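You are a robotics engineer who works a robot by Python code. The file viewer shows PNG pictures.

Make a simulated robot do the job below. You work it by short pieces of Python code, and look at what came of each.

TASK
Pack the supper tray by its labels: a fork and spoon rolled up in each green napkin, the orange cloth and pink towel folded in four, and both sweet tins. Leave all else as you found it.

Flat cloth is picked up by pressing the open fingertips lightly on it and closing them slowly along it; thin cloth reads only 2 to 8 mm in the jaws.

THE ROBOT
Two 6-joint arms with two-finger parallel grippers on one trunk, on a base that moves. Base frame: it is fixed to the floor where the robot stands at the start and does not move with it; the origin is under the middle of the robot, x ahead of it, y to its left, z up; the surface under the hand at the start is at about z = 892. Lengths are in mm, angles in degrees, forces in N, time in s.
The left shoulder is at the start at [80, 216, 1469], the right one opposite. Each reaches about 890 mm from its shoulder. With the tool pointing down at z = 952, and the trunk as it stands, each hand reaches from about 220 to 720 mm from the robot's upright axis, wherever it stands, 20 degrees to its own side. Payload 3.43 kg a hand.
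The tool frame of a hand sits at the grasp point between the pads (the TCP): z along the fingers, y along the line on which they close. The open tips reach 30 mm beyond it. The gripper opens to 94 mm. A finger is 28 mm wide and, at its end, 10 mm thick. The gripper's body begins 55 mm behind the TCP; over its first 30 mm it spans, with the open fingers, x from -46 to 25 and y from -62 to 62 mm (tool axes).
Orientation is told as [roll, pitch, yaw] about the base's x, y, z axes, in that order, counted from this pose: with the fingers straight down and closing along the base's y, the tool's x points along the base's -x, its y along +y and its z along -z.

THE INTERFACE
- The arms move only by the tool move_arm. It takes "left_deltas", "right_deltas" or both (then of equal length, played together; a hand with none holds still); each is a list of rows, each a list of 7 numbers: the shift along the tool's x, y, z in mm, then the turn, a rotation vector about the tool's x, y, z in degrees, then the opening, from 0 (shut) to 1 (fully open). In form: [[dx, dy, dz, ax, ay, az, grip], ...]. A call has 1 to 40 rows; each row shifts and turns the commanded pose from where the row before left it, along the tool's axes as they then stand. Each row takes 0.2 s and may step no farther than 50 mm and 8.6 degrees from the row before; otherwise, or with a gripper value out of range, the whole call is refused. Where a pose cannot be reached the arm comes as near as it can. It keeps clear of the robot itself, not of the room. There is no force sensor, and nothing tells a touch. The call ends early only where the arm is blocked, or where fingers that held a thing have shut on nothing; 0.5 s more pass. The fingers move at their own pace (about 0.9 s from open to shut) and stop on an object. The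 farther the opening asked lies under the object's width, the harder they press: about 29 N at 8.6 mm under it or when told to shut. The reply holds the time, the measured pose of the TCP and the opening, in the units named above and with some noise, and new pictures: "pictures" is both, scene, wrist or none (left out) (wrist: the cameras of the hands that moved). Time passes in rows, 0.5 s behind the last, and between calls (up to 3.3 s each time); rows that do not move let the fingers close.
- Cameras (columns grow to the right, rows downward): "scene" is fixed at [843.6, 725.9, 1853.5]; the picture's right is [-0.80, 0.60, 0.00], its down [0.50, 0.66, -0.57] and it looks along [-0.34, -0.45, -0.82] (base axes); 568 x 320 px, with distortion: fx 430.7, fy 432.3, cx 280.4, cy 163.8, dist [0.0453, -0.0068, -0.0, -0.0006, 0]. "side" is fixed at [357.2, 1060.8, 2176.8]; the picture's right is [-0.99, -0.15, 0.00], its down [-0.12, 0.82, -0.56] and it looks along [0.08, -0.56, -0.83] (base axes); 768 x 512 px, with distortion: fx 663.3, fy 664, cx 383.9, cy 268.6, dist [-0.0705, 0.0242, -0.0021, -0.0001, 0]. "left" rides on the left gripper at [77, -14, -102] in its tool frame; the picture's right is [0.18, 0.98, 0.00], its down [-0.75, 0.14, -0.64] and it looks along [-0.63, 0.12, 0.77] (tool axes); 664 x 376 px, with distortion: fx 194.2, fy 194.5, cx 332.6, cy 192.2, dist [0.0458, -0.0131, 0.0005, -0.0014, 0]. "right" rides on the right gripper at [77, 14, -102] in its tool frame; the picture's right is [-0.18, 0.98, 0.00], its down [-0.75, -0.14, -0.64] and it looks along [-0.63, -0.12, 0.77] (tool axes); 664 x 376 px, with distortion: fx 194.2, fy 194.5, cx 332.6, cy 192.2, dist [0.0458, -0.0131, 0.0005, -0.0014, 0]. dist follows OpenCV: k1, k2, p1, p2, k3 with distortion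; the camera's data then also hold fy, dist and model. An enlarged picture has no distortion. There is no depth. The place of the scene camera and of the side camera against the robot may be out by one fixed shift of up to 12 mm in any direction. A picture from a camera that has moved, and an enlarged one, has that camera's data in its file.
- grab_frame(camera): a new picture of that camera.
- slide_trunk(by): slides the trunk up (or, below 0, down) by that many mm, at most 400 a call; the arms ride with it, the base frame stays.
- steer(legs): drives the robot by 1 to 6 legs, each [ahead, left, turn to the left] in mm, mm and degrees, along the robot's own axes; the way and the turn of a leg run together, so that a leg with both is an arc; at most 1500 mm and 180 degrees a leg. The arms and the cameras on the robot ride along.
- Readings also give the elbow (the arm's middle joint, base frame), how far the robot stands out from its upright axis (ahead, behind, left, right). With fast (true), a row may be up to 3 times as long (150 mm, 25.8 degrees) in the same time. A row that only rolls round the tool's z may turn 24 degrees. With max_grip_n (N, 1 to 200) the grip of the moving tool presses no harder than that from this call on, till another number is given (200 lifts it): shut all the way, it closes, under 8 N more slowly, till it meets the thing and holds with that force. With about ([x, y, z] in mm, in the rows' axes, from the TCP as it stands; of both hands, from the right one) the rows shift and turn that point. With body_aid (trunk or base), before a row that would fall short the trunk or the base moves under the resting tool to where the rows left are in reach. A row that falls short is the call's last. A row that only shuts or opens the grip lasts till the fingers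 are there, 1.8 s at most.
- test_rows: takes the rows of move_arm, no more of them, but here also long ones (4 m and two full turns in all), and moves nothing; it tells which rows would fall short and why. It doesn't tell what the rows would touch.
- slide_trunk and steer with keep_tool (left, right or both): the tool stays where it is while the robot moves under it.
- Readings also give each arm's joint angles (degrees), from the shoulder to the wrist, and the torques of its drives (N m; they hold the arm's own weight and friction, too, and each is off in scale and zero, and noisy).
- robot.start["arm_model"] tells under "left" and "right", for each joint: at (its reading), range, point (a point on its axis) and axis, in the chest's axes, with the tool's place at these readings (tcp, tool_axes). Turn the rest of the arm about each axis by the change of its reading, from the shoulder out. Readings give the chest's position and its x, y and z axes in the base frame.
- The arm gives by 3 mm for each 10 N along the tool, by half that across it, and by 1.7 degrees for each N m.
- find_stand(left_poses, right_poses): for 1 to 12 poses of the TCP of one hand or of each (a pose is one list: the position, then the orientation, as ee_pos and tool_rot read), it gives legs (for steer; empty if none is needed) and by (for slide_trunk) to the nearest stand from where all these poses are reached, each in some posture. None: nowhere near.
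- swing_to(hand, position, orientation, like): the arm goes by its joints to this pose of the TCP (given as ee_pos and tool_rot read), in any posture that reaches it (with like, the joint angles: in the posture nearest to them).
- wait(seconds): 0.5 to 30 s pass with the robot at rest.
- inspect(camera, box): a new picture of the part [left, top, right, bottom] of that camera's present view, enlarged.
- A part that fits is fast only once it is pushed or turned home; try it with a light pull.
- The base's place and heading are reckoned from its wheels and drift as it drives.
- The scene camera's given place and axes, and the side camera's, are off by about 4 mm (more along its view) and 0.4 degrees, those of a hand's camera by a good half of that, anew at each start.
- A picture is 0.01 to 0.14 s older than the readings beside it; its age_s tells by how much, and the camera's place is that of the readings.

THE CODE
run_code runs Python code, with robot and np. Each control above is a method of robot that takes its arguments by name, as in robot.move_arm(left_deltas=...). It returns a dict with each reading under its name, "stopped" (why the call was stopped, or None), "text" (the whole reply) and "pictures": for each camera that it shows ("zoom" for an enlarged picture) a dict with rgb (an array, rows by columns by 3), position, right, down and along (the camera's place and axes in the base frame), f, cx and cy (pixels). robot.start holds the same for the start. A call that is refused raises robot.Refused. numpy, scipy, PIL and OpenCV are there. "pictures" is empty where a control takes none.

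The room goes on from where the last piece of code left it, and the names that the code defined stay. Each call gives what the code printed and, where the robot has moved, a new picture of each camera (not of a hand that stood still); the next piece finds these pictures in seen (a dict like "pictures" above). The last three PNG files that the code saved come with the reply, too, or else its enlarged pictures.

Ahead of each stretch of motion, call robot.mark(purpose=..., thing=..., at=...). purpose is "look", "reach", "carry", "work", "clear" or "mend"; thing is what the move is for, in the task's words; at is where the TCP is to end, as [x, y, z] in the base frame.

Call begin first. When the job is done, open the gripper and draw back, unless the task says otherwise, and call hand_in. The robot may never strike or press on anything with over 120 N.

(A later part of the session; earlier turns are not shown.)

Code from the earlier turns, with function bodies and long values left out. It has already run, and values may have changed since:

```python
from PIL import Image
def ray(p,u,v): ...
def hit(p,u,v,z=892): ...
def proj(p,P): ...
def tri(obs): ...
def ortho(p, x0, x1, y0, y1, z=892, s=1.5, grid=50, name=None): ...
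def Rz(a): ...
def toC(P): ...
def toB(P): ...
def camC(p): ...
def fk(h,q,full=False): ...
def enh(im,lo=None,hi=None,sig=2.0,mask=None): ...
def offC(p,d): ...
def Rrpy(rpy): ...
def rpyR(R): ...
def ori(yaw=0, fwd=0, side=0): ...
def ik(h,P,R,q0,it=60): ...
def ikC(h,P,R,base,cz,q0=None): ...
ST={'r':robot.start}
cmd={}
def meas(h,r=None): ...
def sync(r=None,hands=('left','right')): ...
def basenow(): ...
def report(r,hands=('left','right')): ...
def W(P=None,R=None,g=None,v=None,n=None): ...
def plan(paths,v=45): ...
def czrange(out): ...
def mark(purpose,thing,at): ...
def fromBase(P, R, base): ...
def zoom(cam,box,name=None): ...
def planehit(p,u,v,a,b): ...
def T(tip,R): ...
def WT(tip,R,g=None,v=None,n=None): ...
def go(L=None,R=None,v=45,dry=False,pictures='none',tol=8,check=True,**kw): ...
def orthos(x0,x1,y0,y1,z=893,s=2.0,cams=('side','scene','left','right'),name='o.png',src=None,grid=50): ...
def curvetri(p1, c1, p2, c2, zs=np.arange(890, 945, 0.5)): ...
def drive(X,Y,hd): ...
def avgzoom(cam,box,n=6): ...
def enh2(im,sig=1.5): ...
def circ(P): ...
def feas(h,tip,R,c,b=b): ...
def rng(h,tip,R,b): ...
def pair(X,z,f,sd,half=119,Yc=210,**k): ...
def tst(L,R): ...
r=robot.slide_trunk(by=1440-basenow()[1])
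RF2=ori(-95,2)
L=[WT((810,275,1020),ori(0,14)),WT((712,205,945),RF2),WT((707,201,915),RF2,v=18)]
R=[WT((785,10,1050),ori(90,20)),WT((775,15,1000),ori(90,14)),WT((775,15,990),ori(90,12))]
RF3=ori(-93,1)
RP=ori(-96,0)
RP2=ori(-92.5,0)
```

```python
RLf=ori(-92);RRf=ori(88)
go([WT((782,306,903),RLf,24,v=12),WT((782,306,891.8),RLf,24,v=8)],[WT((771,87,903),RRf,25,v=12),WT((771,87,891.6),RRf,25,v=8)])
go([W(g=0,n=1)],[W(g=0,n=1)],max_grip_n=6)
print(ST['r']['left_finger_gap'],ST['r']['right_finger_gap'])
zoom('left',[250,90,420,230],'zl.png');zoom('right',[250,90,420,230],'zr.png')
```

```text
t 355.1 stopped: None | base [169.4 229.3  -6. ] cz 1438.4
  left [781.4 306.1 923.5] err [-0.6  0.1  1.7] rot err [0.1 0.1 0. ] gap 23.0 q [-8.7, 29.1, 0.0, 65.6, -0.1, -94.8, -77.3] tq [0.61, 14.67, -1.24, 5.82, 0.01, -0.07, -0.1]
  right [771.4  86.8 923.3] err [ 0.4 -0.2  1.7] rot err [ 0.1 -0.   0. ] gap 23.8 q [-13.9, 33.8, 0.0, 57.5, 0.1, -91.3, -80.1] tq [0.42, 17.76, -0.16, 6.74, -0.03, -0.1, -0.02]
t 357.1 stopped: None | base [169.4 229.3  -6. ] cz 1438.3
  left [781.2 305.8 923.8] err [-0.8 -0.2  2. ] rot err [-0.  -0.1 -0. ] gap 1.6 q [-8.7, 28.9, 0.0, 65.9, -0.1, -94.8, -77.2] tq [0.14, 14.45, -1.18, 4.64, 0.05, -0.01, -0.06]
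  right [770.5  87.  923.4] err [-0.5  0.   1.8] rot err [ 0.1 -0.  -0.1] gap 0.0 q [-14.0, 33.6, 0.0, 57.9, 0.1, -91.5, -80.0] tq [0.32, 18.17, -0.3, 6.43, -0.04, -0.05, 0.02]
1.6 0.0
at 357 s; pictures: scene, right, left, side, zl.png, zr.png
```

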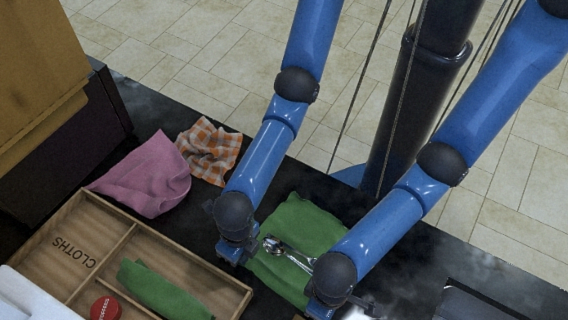

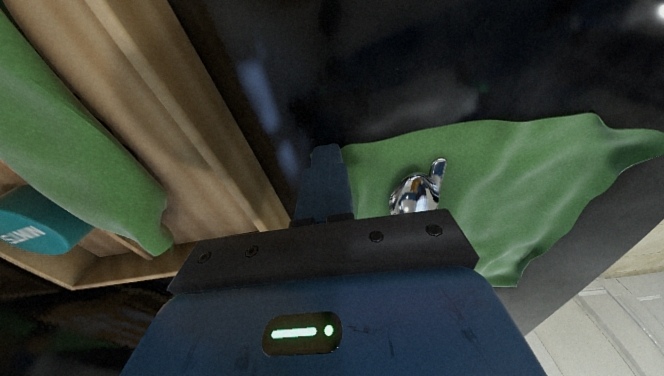

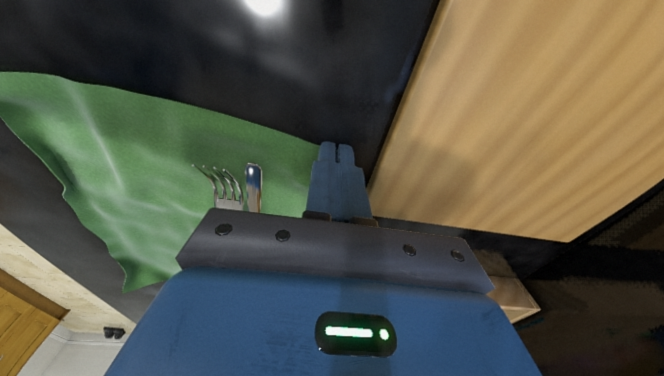

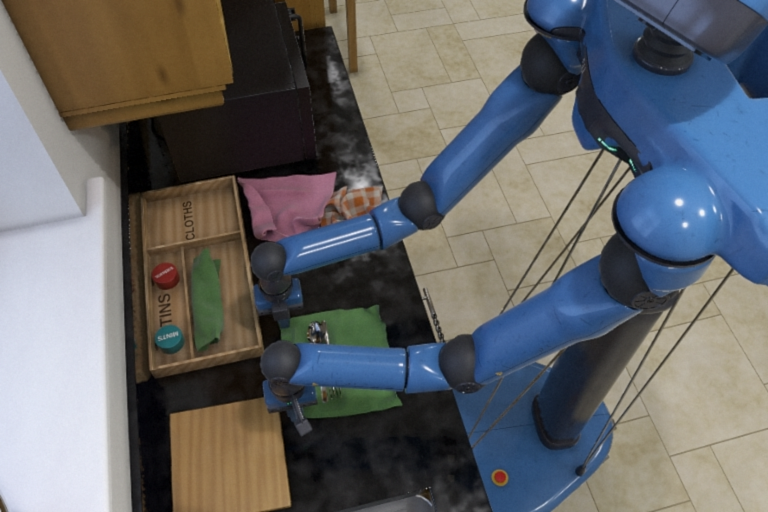

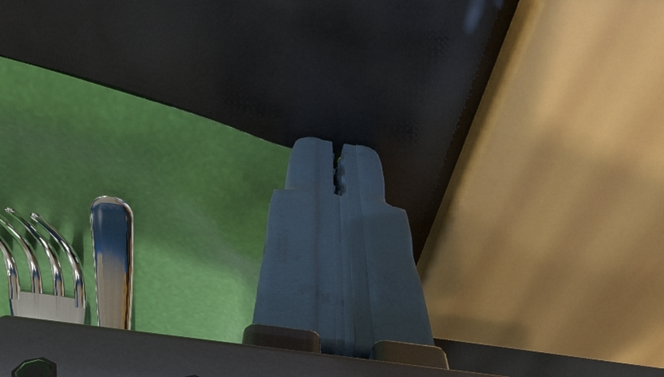

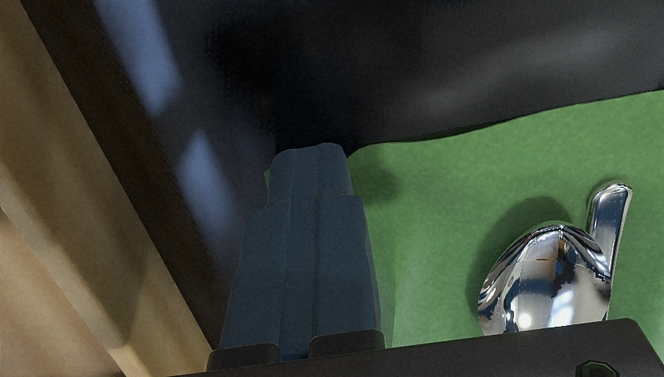

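```python
mark('mend','second green napkin',T((764,87,892),RRf))
go(R=[WT((769,87,900),RRf,0,n=1),WT((765,87,904),RRf,32,n=2)],max_grip_n=25)
orthos(730,810,50,130,895,8,cams=('side','right'),grid=10,name='on.png');zoom('right',[250,90,420,230],'zr.png')
```

```text
t 358.0 stopped: None | base [169.4 229.3  -6. ] cz 1438.3
  right [764.7  86.4 935.5] err [-0.3 -0.6  1.5] rot err [ 0.1 -0.1 -0.1] gap 32.0 q [-14.0, 32.1, 0.0, 62.6, 0.1, -94.6, -80.0] tq [0.46, 18.64, -0.06, 6.82, -0.04, -0.09, -0.02]
at 358 s; pictures: scene, right, side, on.png, zr.png
```

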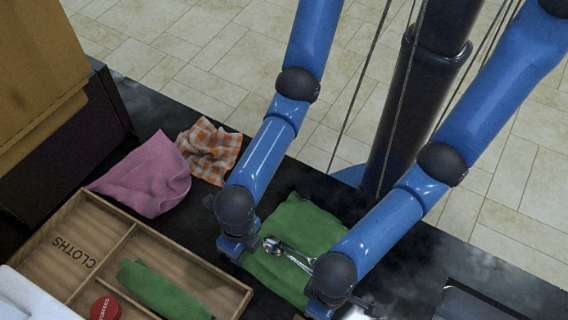

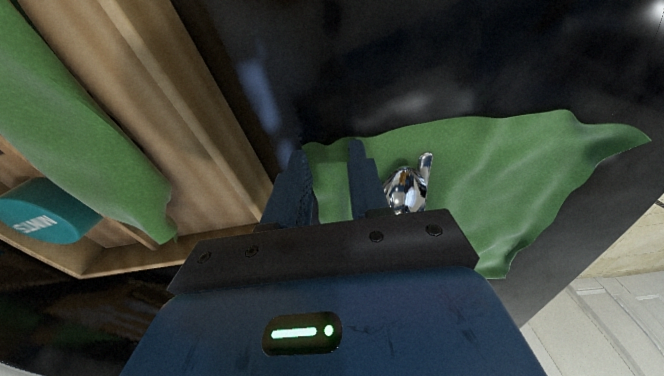

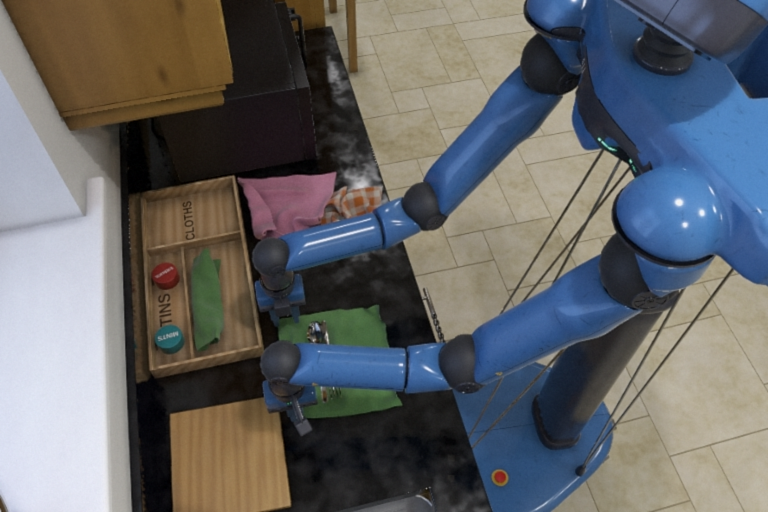

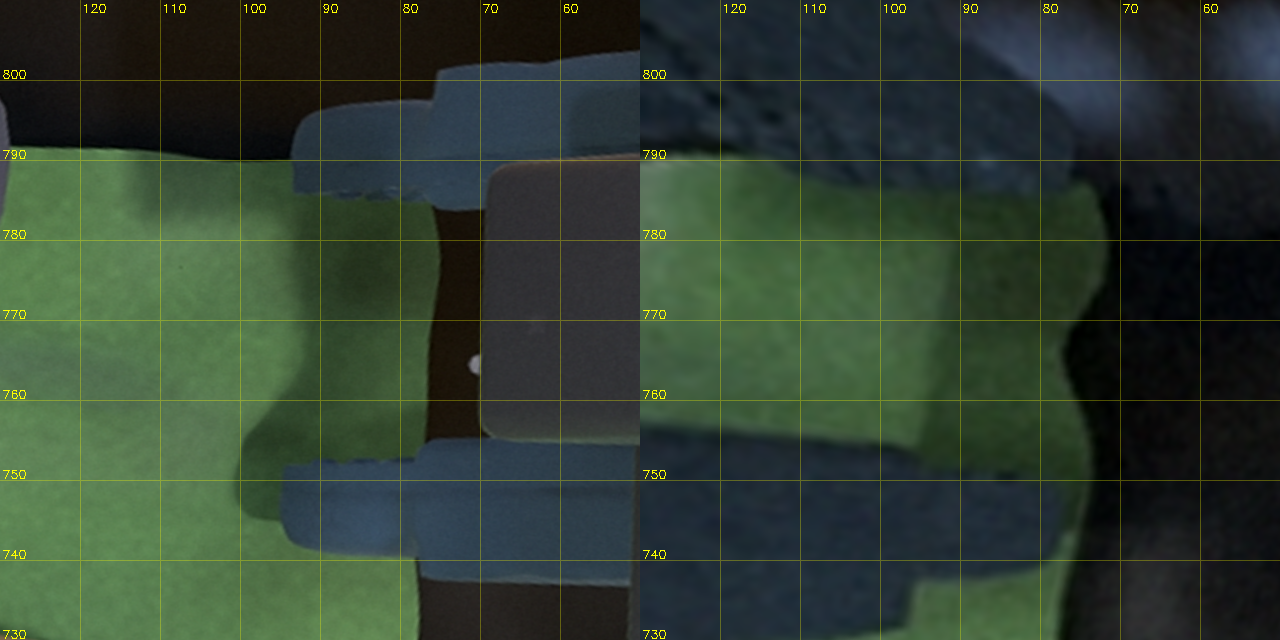

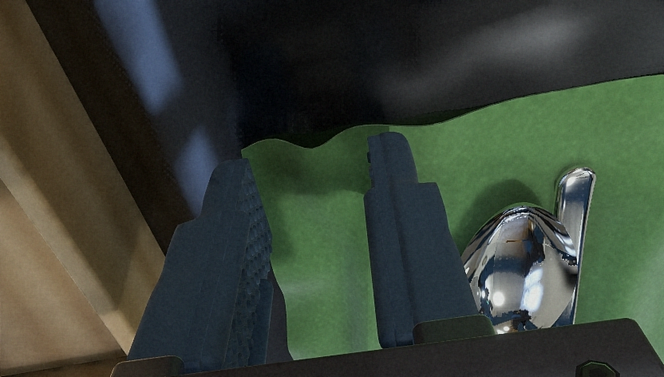

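```python
go(R=[WT((767,89,891.5),RRf,32,v=7)])
go(R=[W(g=0,n=1)],max_grip_n=6)
print(ST['r']['left_finger_gap'],ST['r']['right_finger_gap'])
```

```text
t 358.8 stopped: None | base [169.4 229.3  -6. ] cz 1438.3
  right [767.1  88.7 923.3] err [ 0.1 -0.3  1.8] rot err [ 0.1 -0.  -0.1] gap 32.0 q [-14.2, 32.9, 0.0, 59.0, 0.1, -92.0, -79.8] tq [0.52, 17.91, -0.2, 6.75, -0.04, 0.05, -0.02]
t 361.1 stopped: None | base [169.4 229.3  -6. ] cz 1438.3
  right [766.2  88.9 923.3] err [-0.8 -0.1  1.8] rot err [ 0.1 -0.1 -0.1] gap 2.2 q [-14.2, 32.7, 0.0, 59.3, 0.1, -92.0, -79.7] tq [0.27, 16.98, -0.22, 6.21, -0.05, -0.04, -0.01]
1.8 2.2
at 361 s; pictures: scene, right, side
```

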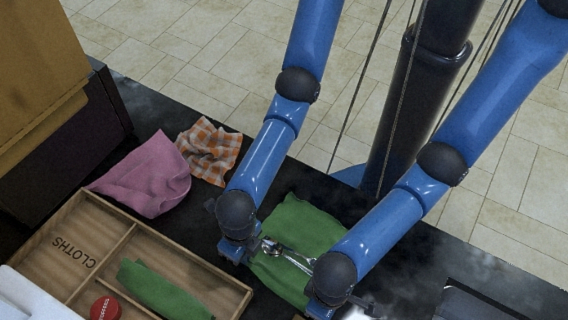

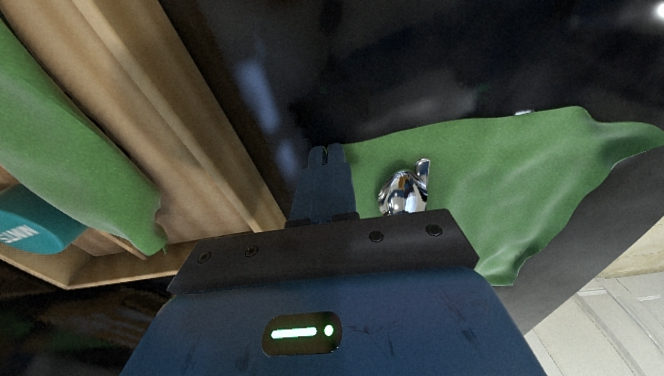

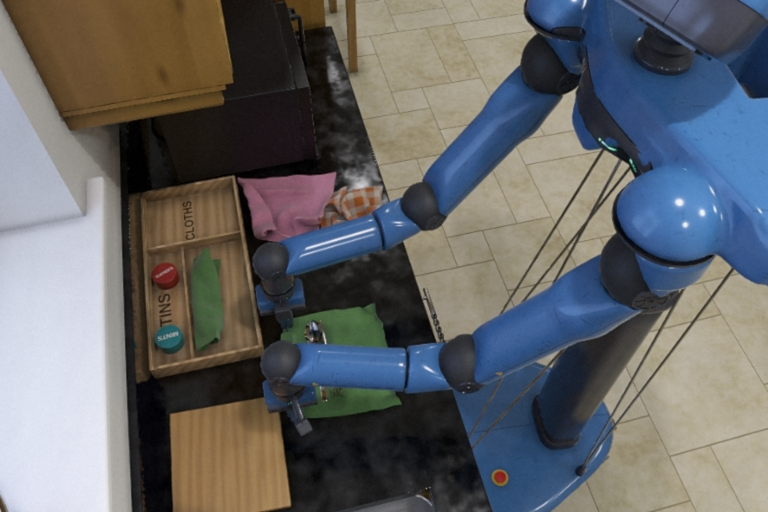

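```python
orthos(550,810,50,350,898,3.2,cams=('side','scene','left','right'),grid=20,name='o.png');Image.open('o.png').save('o3.png')
```

```text
at 361 s; pictures: o.png, o3.png
```

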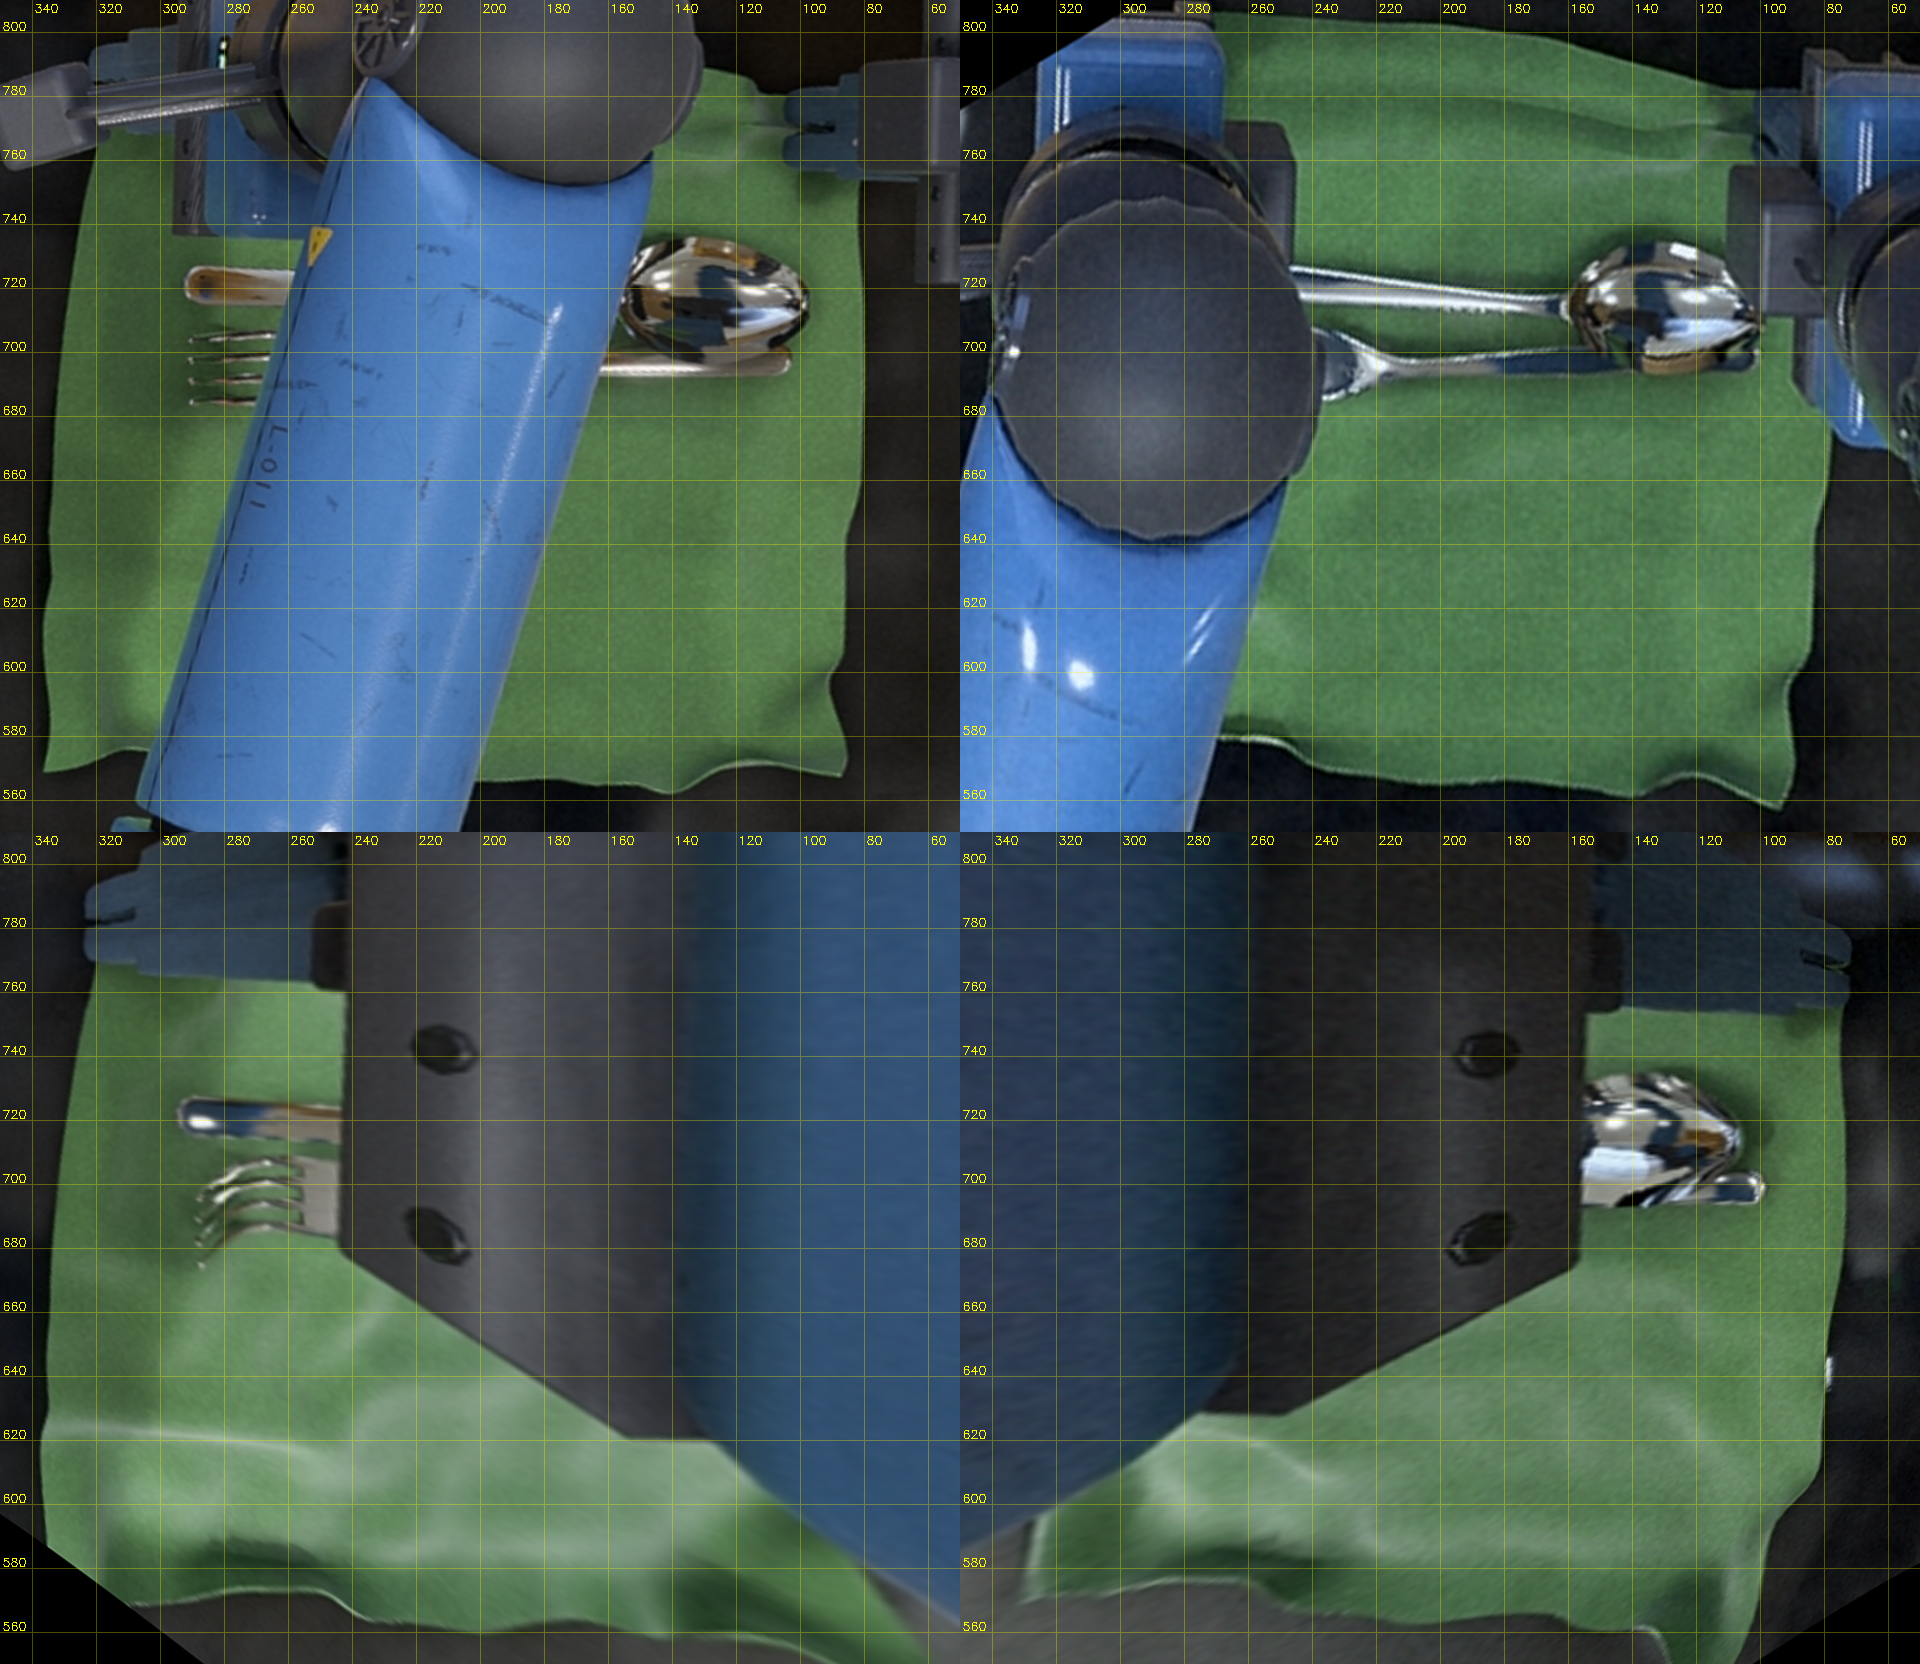

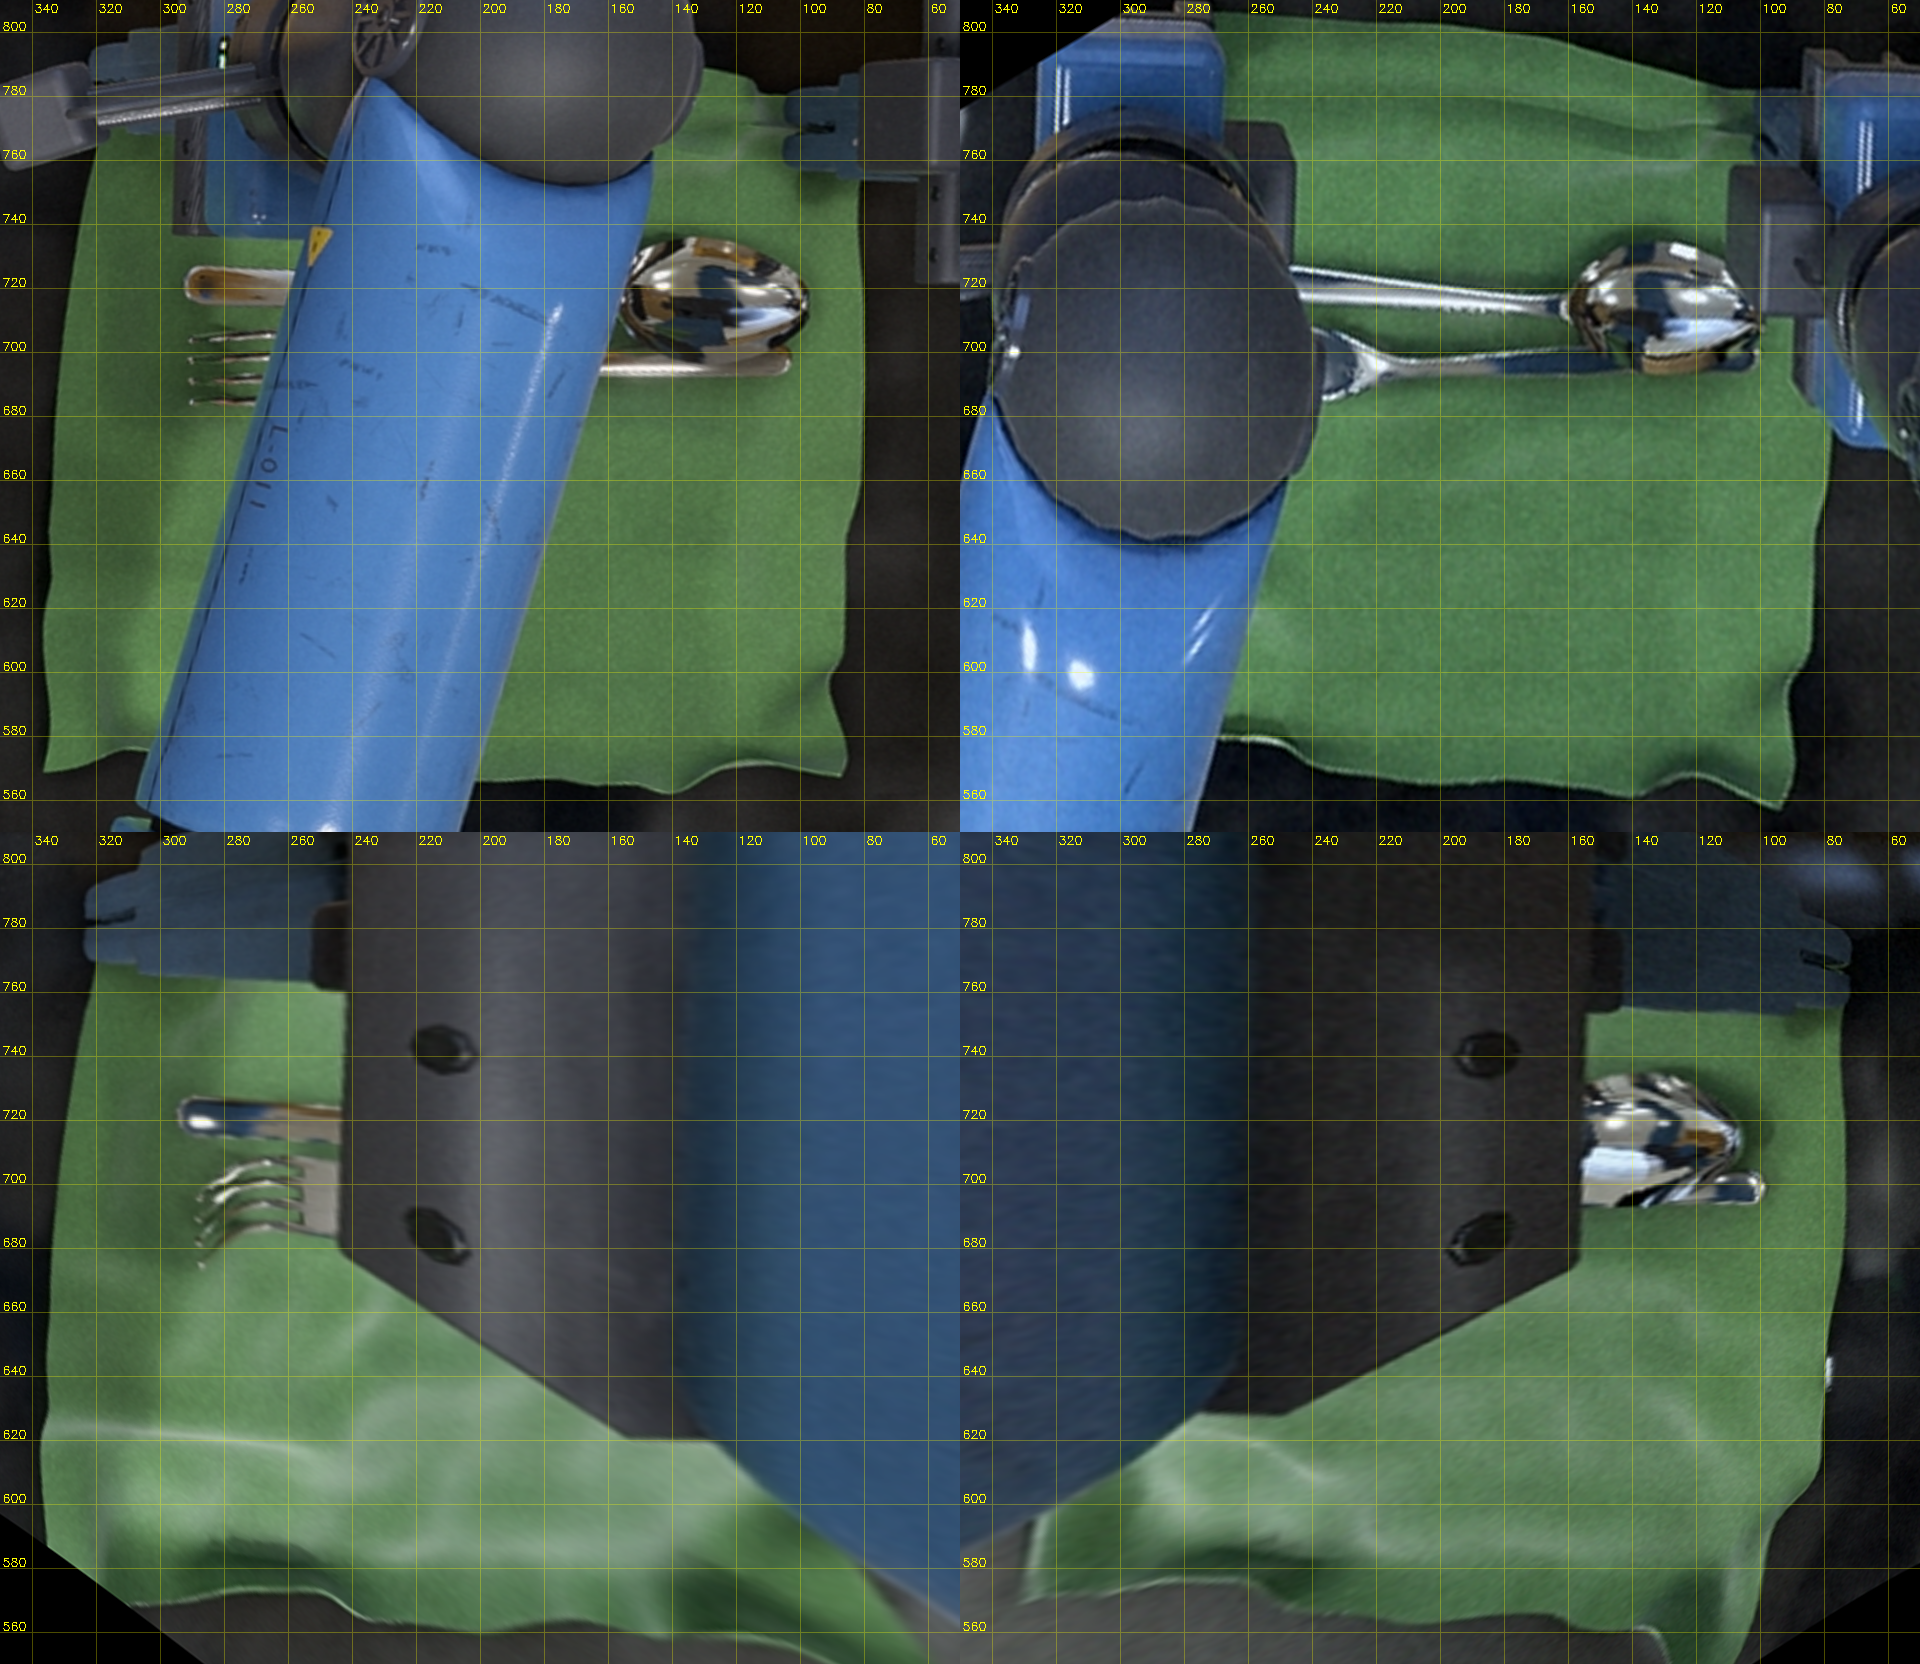

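```python
mark('work','second green napkin',(680,200,940))
L=[WT((774,307,917),ori(-92,8),v=14),WT((745,307,940),ori(-91,20),v=18),WT((712,308,937),ori(-90,33),v=18),WT((692,308,921),ori(-90,40),v=14)]
R=[WT((762,88,912),ori(88,8),v=14),WT((740,87,931),ori(89,20),v=18),WT((714,86,929),ori(90,33),v=18),WT((697,86,916),ori(90,40),v=14)]
go(L,R,max_grip_n=25)
orthos(600,790,50,350,905,3.6,cams=('side','scene'),grid=20,name='o4.png')
zoom('left',[200,60,460,230],'zl.png');zoom('right',[200,60,460,230],'zr.png')
```

```text
t 363.8 stopped: None | base [169.4 229.2  -6. ] cz 1438.3
  left [671.7 307.2 945.6] err [-1.  -0.8  1.6] rot err [0.1 0.  0.3] gap 1.4 q [-20.4, -8.7, 0.0, 110.4, -18.5, -66.1, -61.2] tq [-0.33, 5.35, -1.12, 6.96, -0.31, 0.6, -0.03]
  right [676.9  86.6 940.2] err [-0.8  0.6  1.2] rot err [ 0.   0.1 -0.3] gap 1.9 q [-19.4, -4.3, 0.0, 105.1, -9.8, -62.1, -74.7] tq [0.66, 8.27, -0.11, 7.78, -0.17, 0.82, 0.03]
at 364 s; pictures: scene, right, left, side, zl.png, zr.png
```

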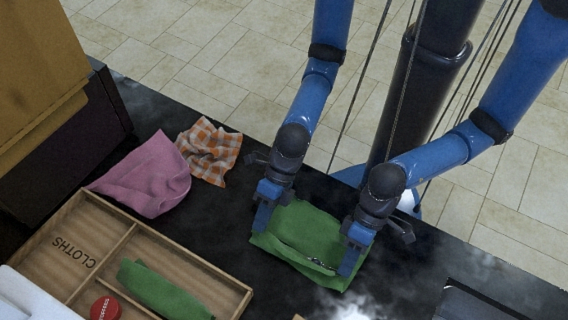

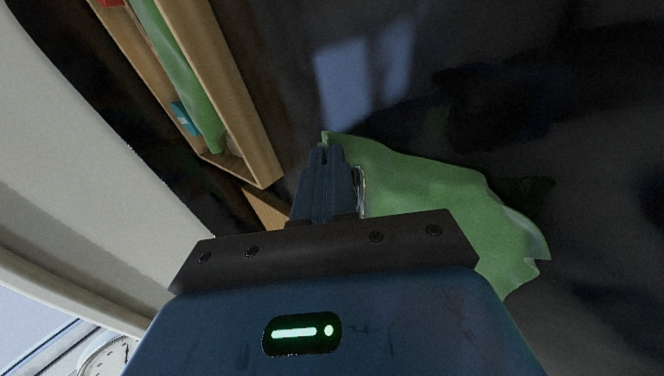

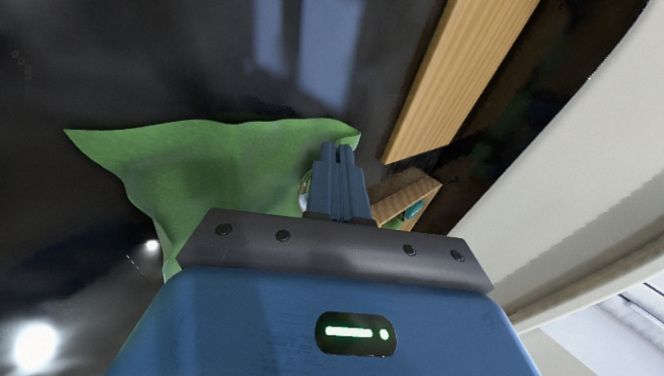

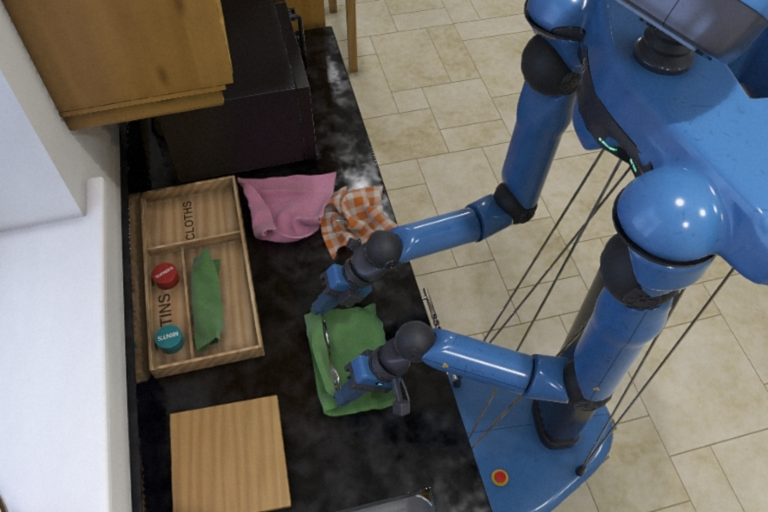

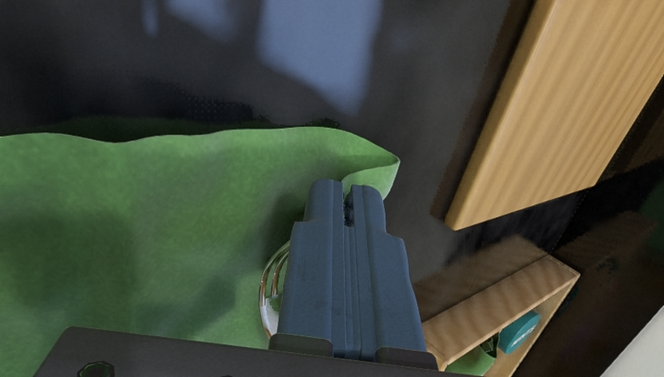

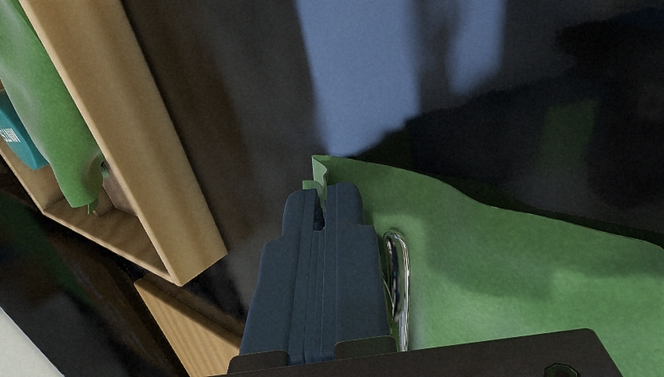

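View /workdir/runs/start0/o4.png

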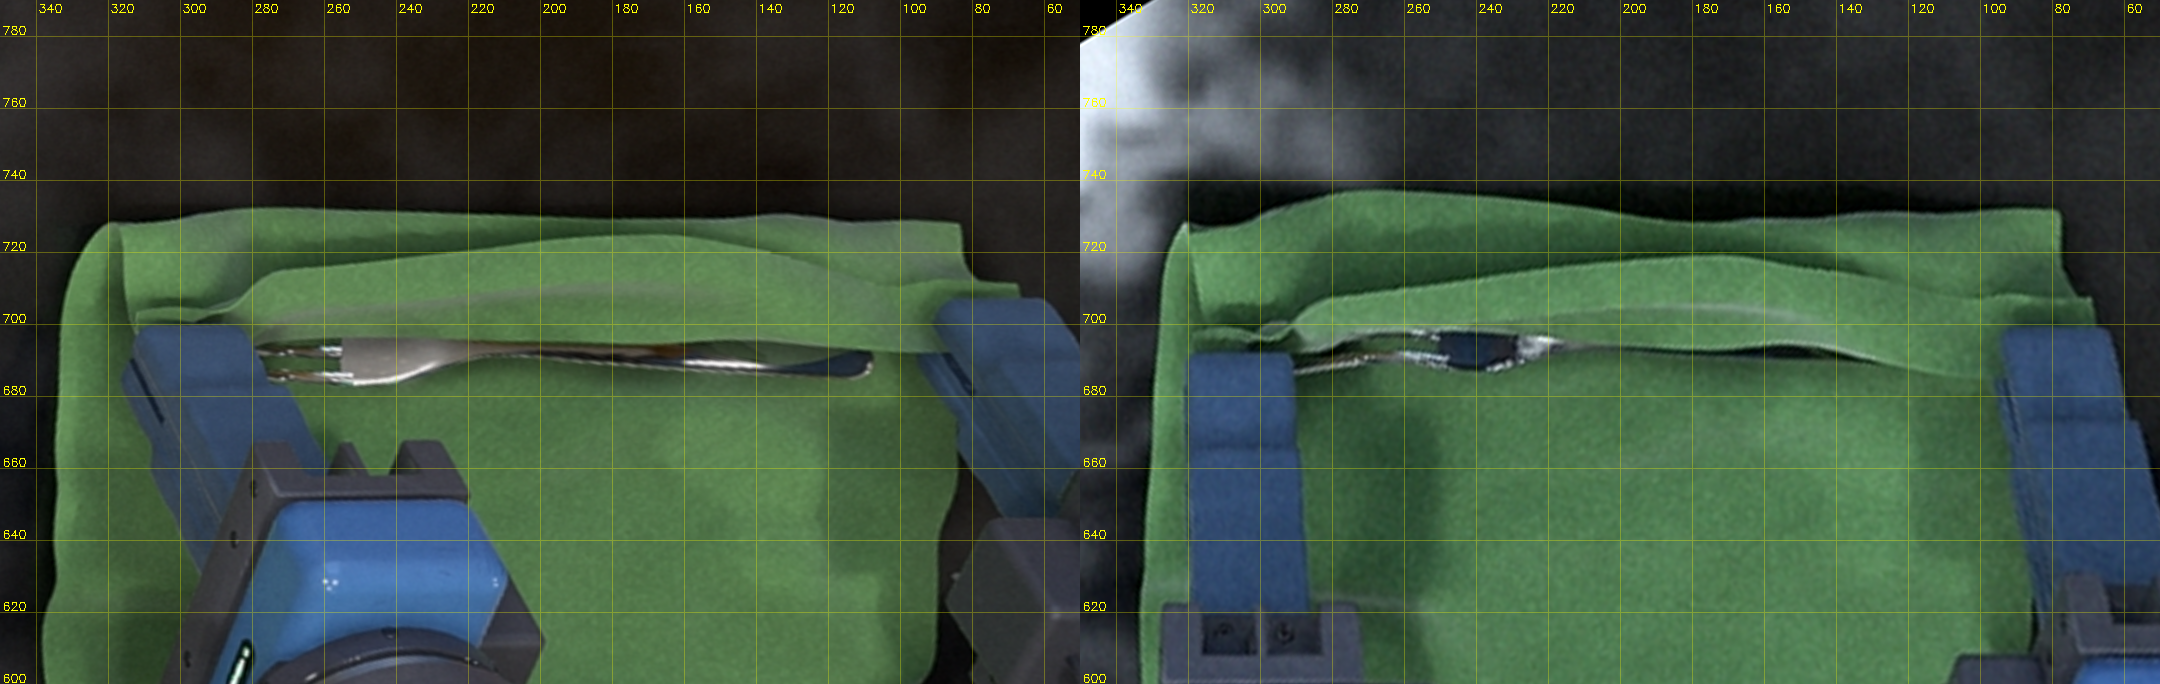

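```python
L=[WT((684,308,918),ori(-90,44),v=8),WT((681,309,922),ori(-90,44),14,n=2),WT((668,313,936),ori(-90,42),20,v=12),WT((620,322,950),ori(-90,20),32,v=30),WT((590,325,932),ori(-90,0),32,v=25)]
R=[WT((690,86,913),ori(90,44),v=8),WT((687,85,917),ori(90,44),14,n=2),WT((674,82,931),ori(90,42),20,v=12),WT((620,90,950),ori(90,20),32,v=30),WT((585,98,932),ori(90,0),32,v=25)]
print(tst(L,R))
go(L,R)
orthos(530,760,50,360,900,3.4,cams=('side','scene','left','right'),grid=20,name='o5.png')
```

```text
every row is in reach
t 366.8 stopped: None | base [169.4 229.3  -6. ] cz 1438.3
  left [588.6 324.1 963.6] err [-1.4 -0.9  1.6] rot err [-0.1  0.1  0.4] gap 32.3 q [-13.9, -0.8, 0.0, 114.4, 0.1, -113.6, -69.6] tq [-0.08, 7.44, -1.19, 6.17, 0.01, -0.01, -0.1]
  right [584.4  98.2 963.5] err [-0.6  0.2  1.5] rot err [-0.1  0.  -0.2] gap 31.7 q [-19.8, 4.0, 0.0, 108.8, -0.1, -112.9, -76.1] tq [-0.06, 9.57, -0.22, 7.06, -0.04, 0.03, 0.05]
at 367 s; pictures: scene, right, left, side
```

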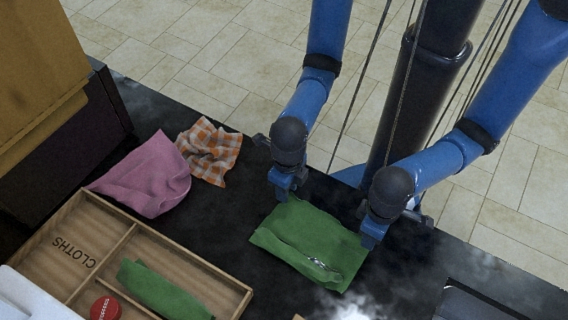

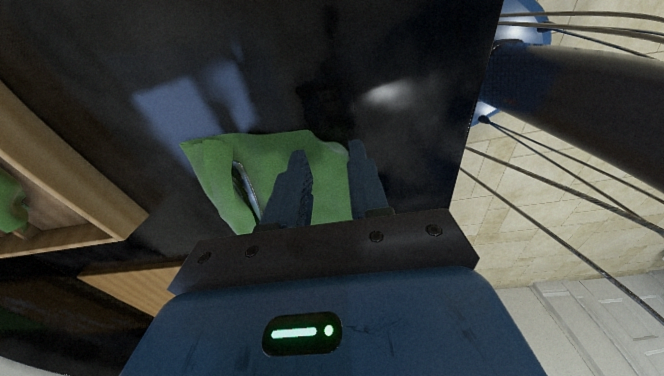

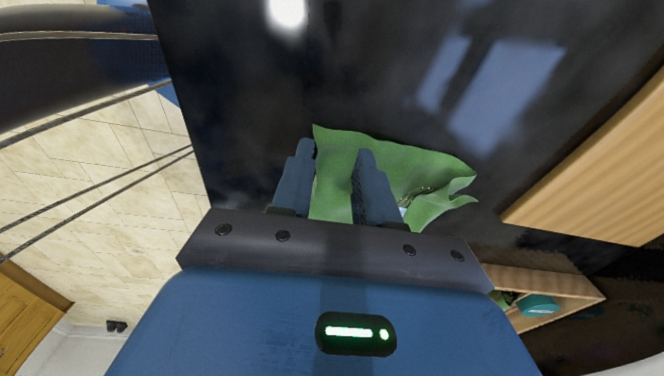

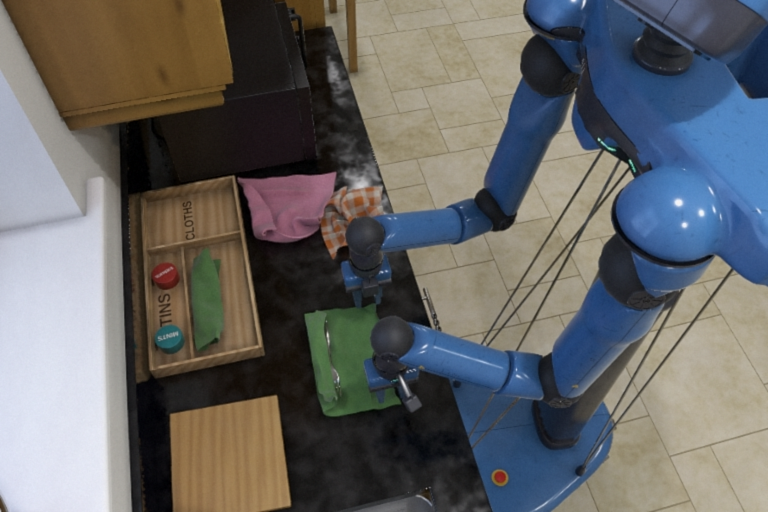

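View /workdir/runs/start0/o5.png

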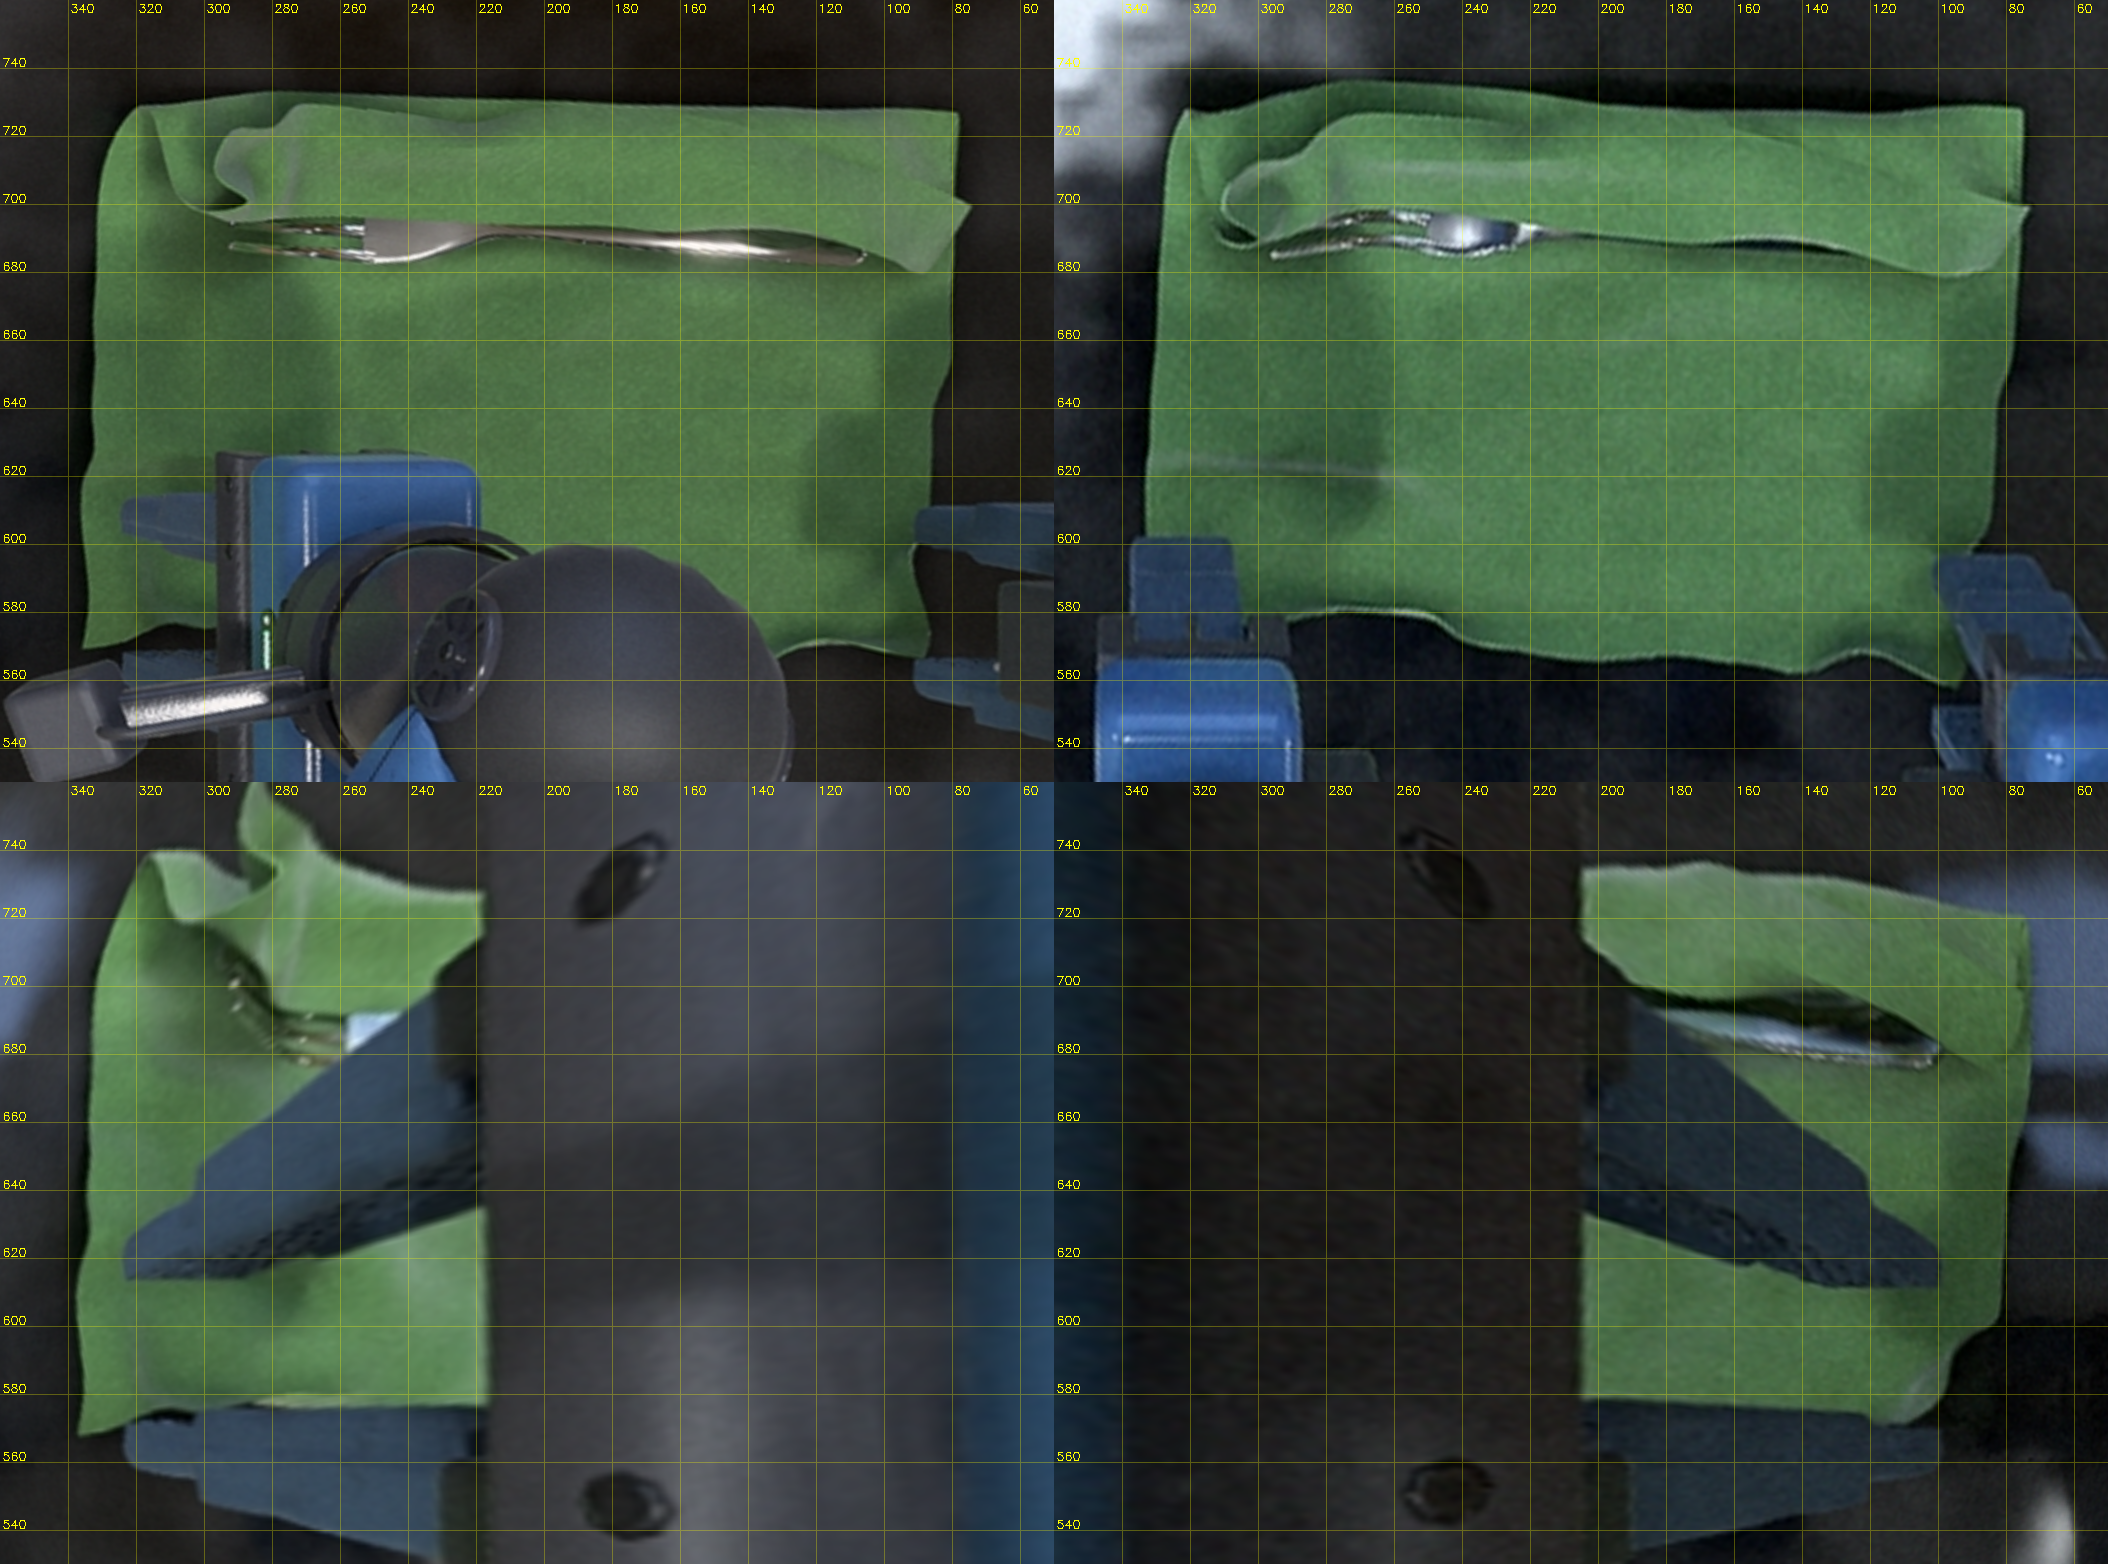

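```python
zoom('left',[290,110,500,250],'zl.png');zoom('right',[160,110,380,250],'zr.png');zoom('side',[285,295,415,425],'zs.png')
```

```text
at 367 s; pictures: zl.png, zr.png, zs.png
```

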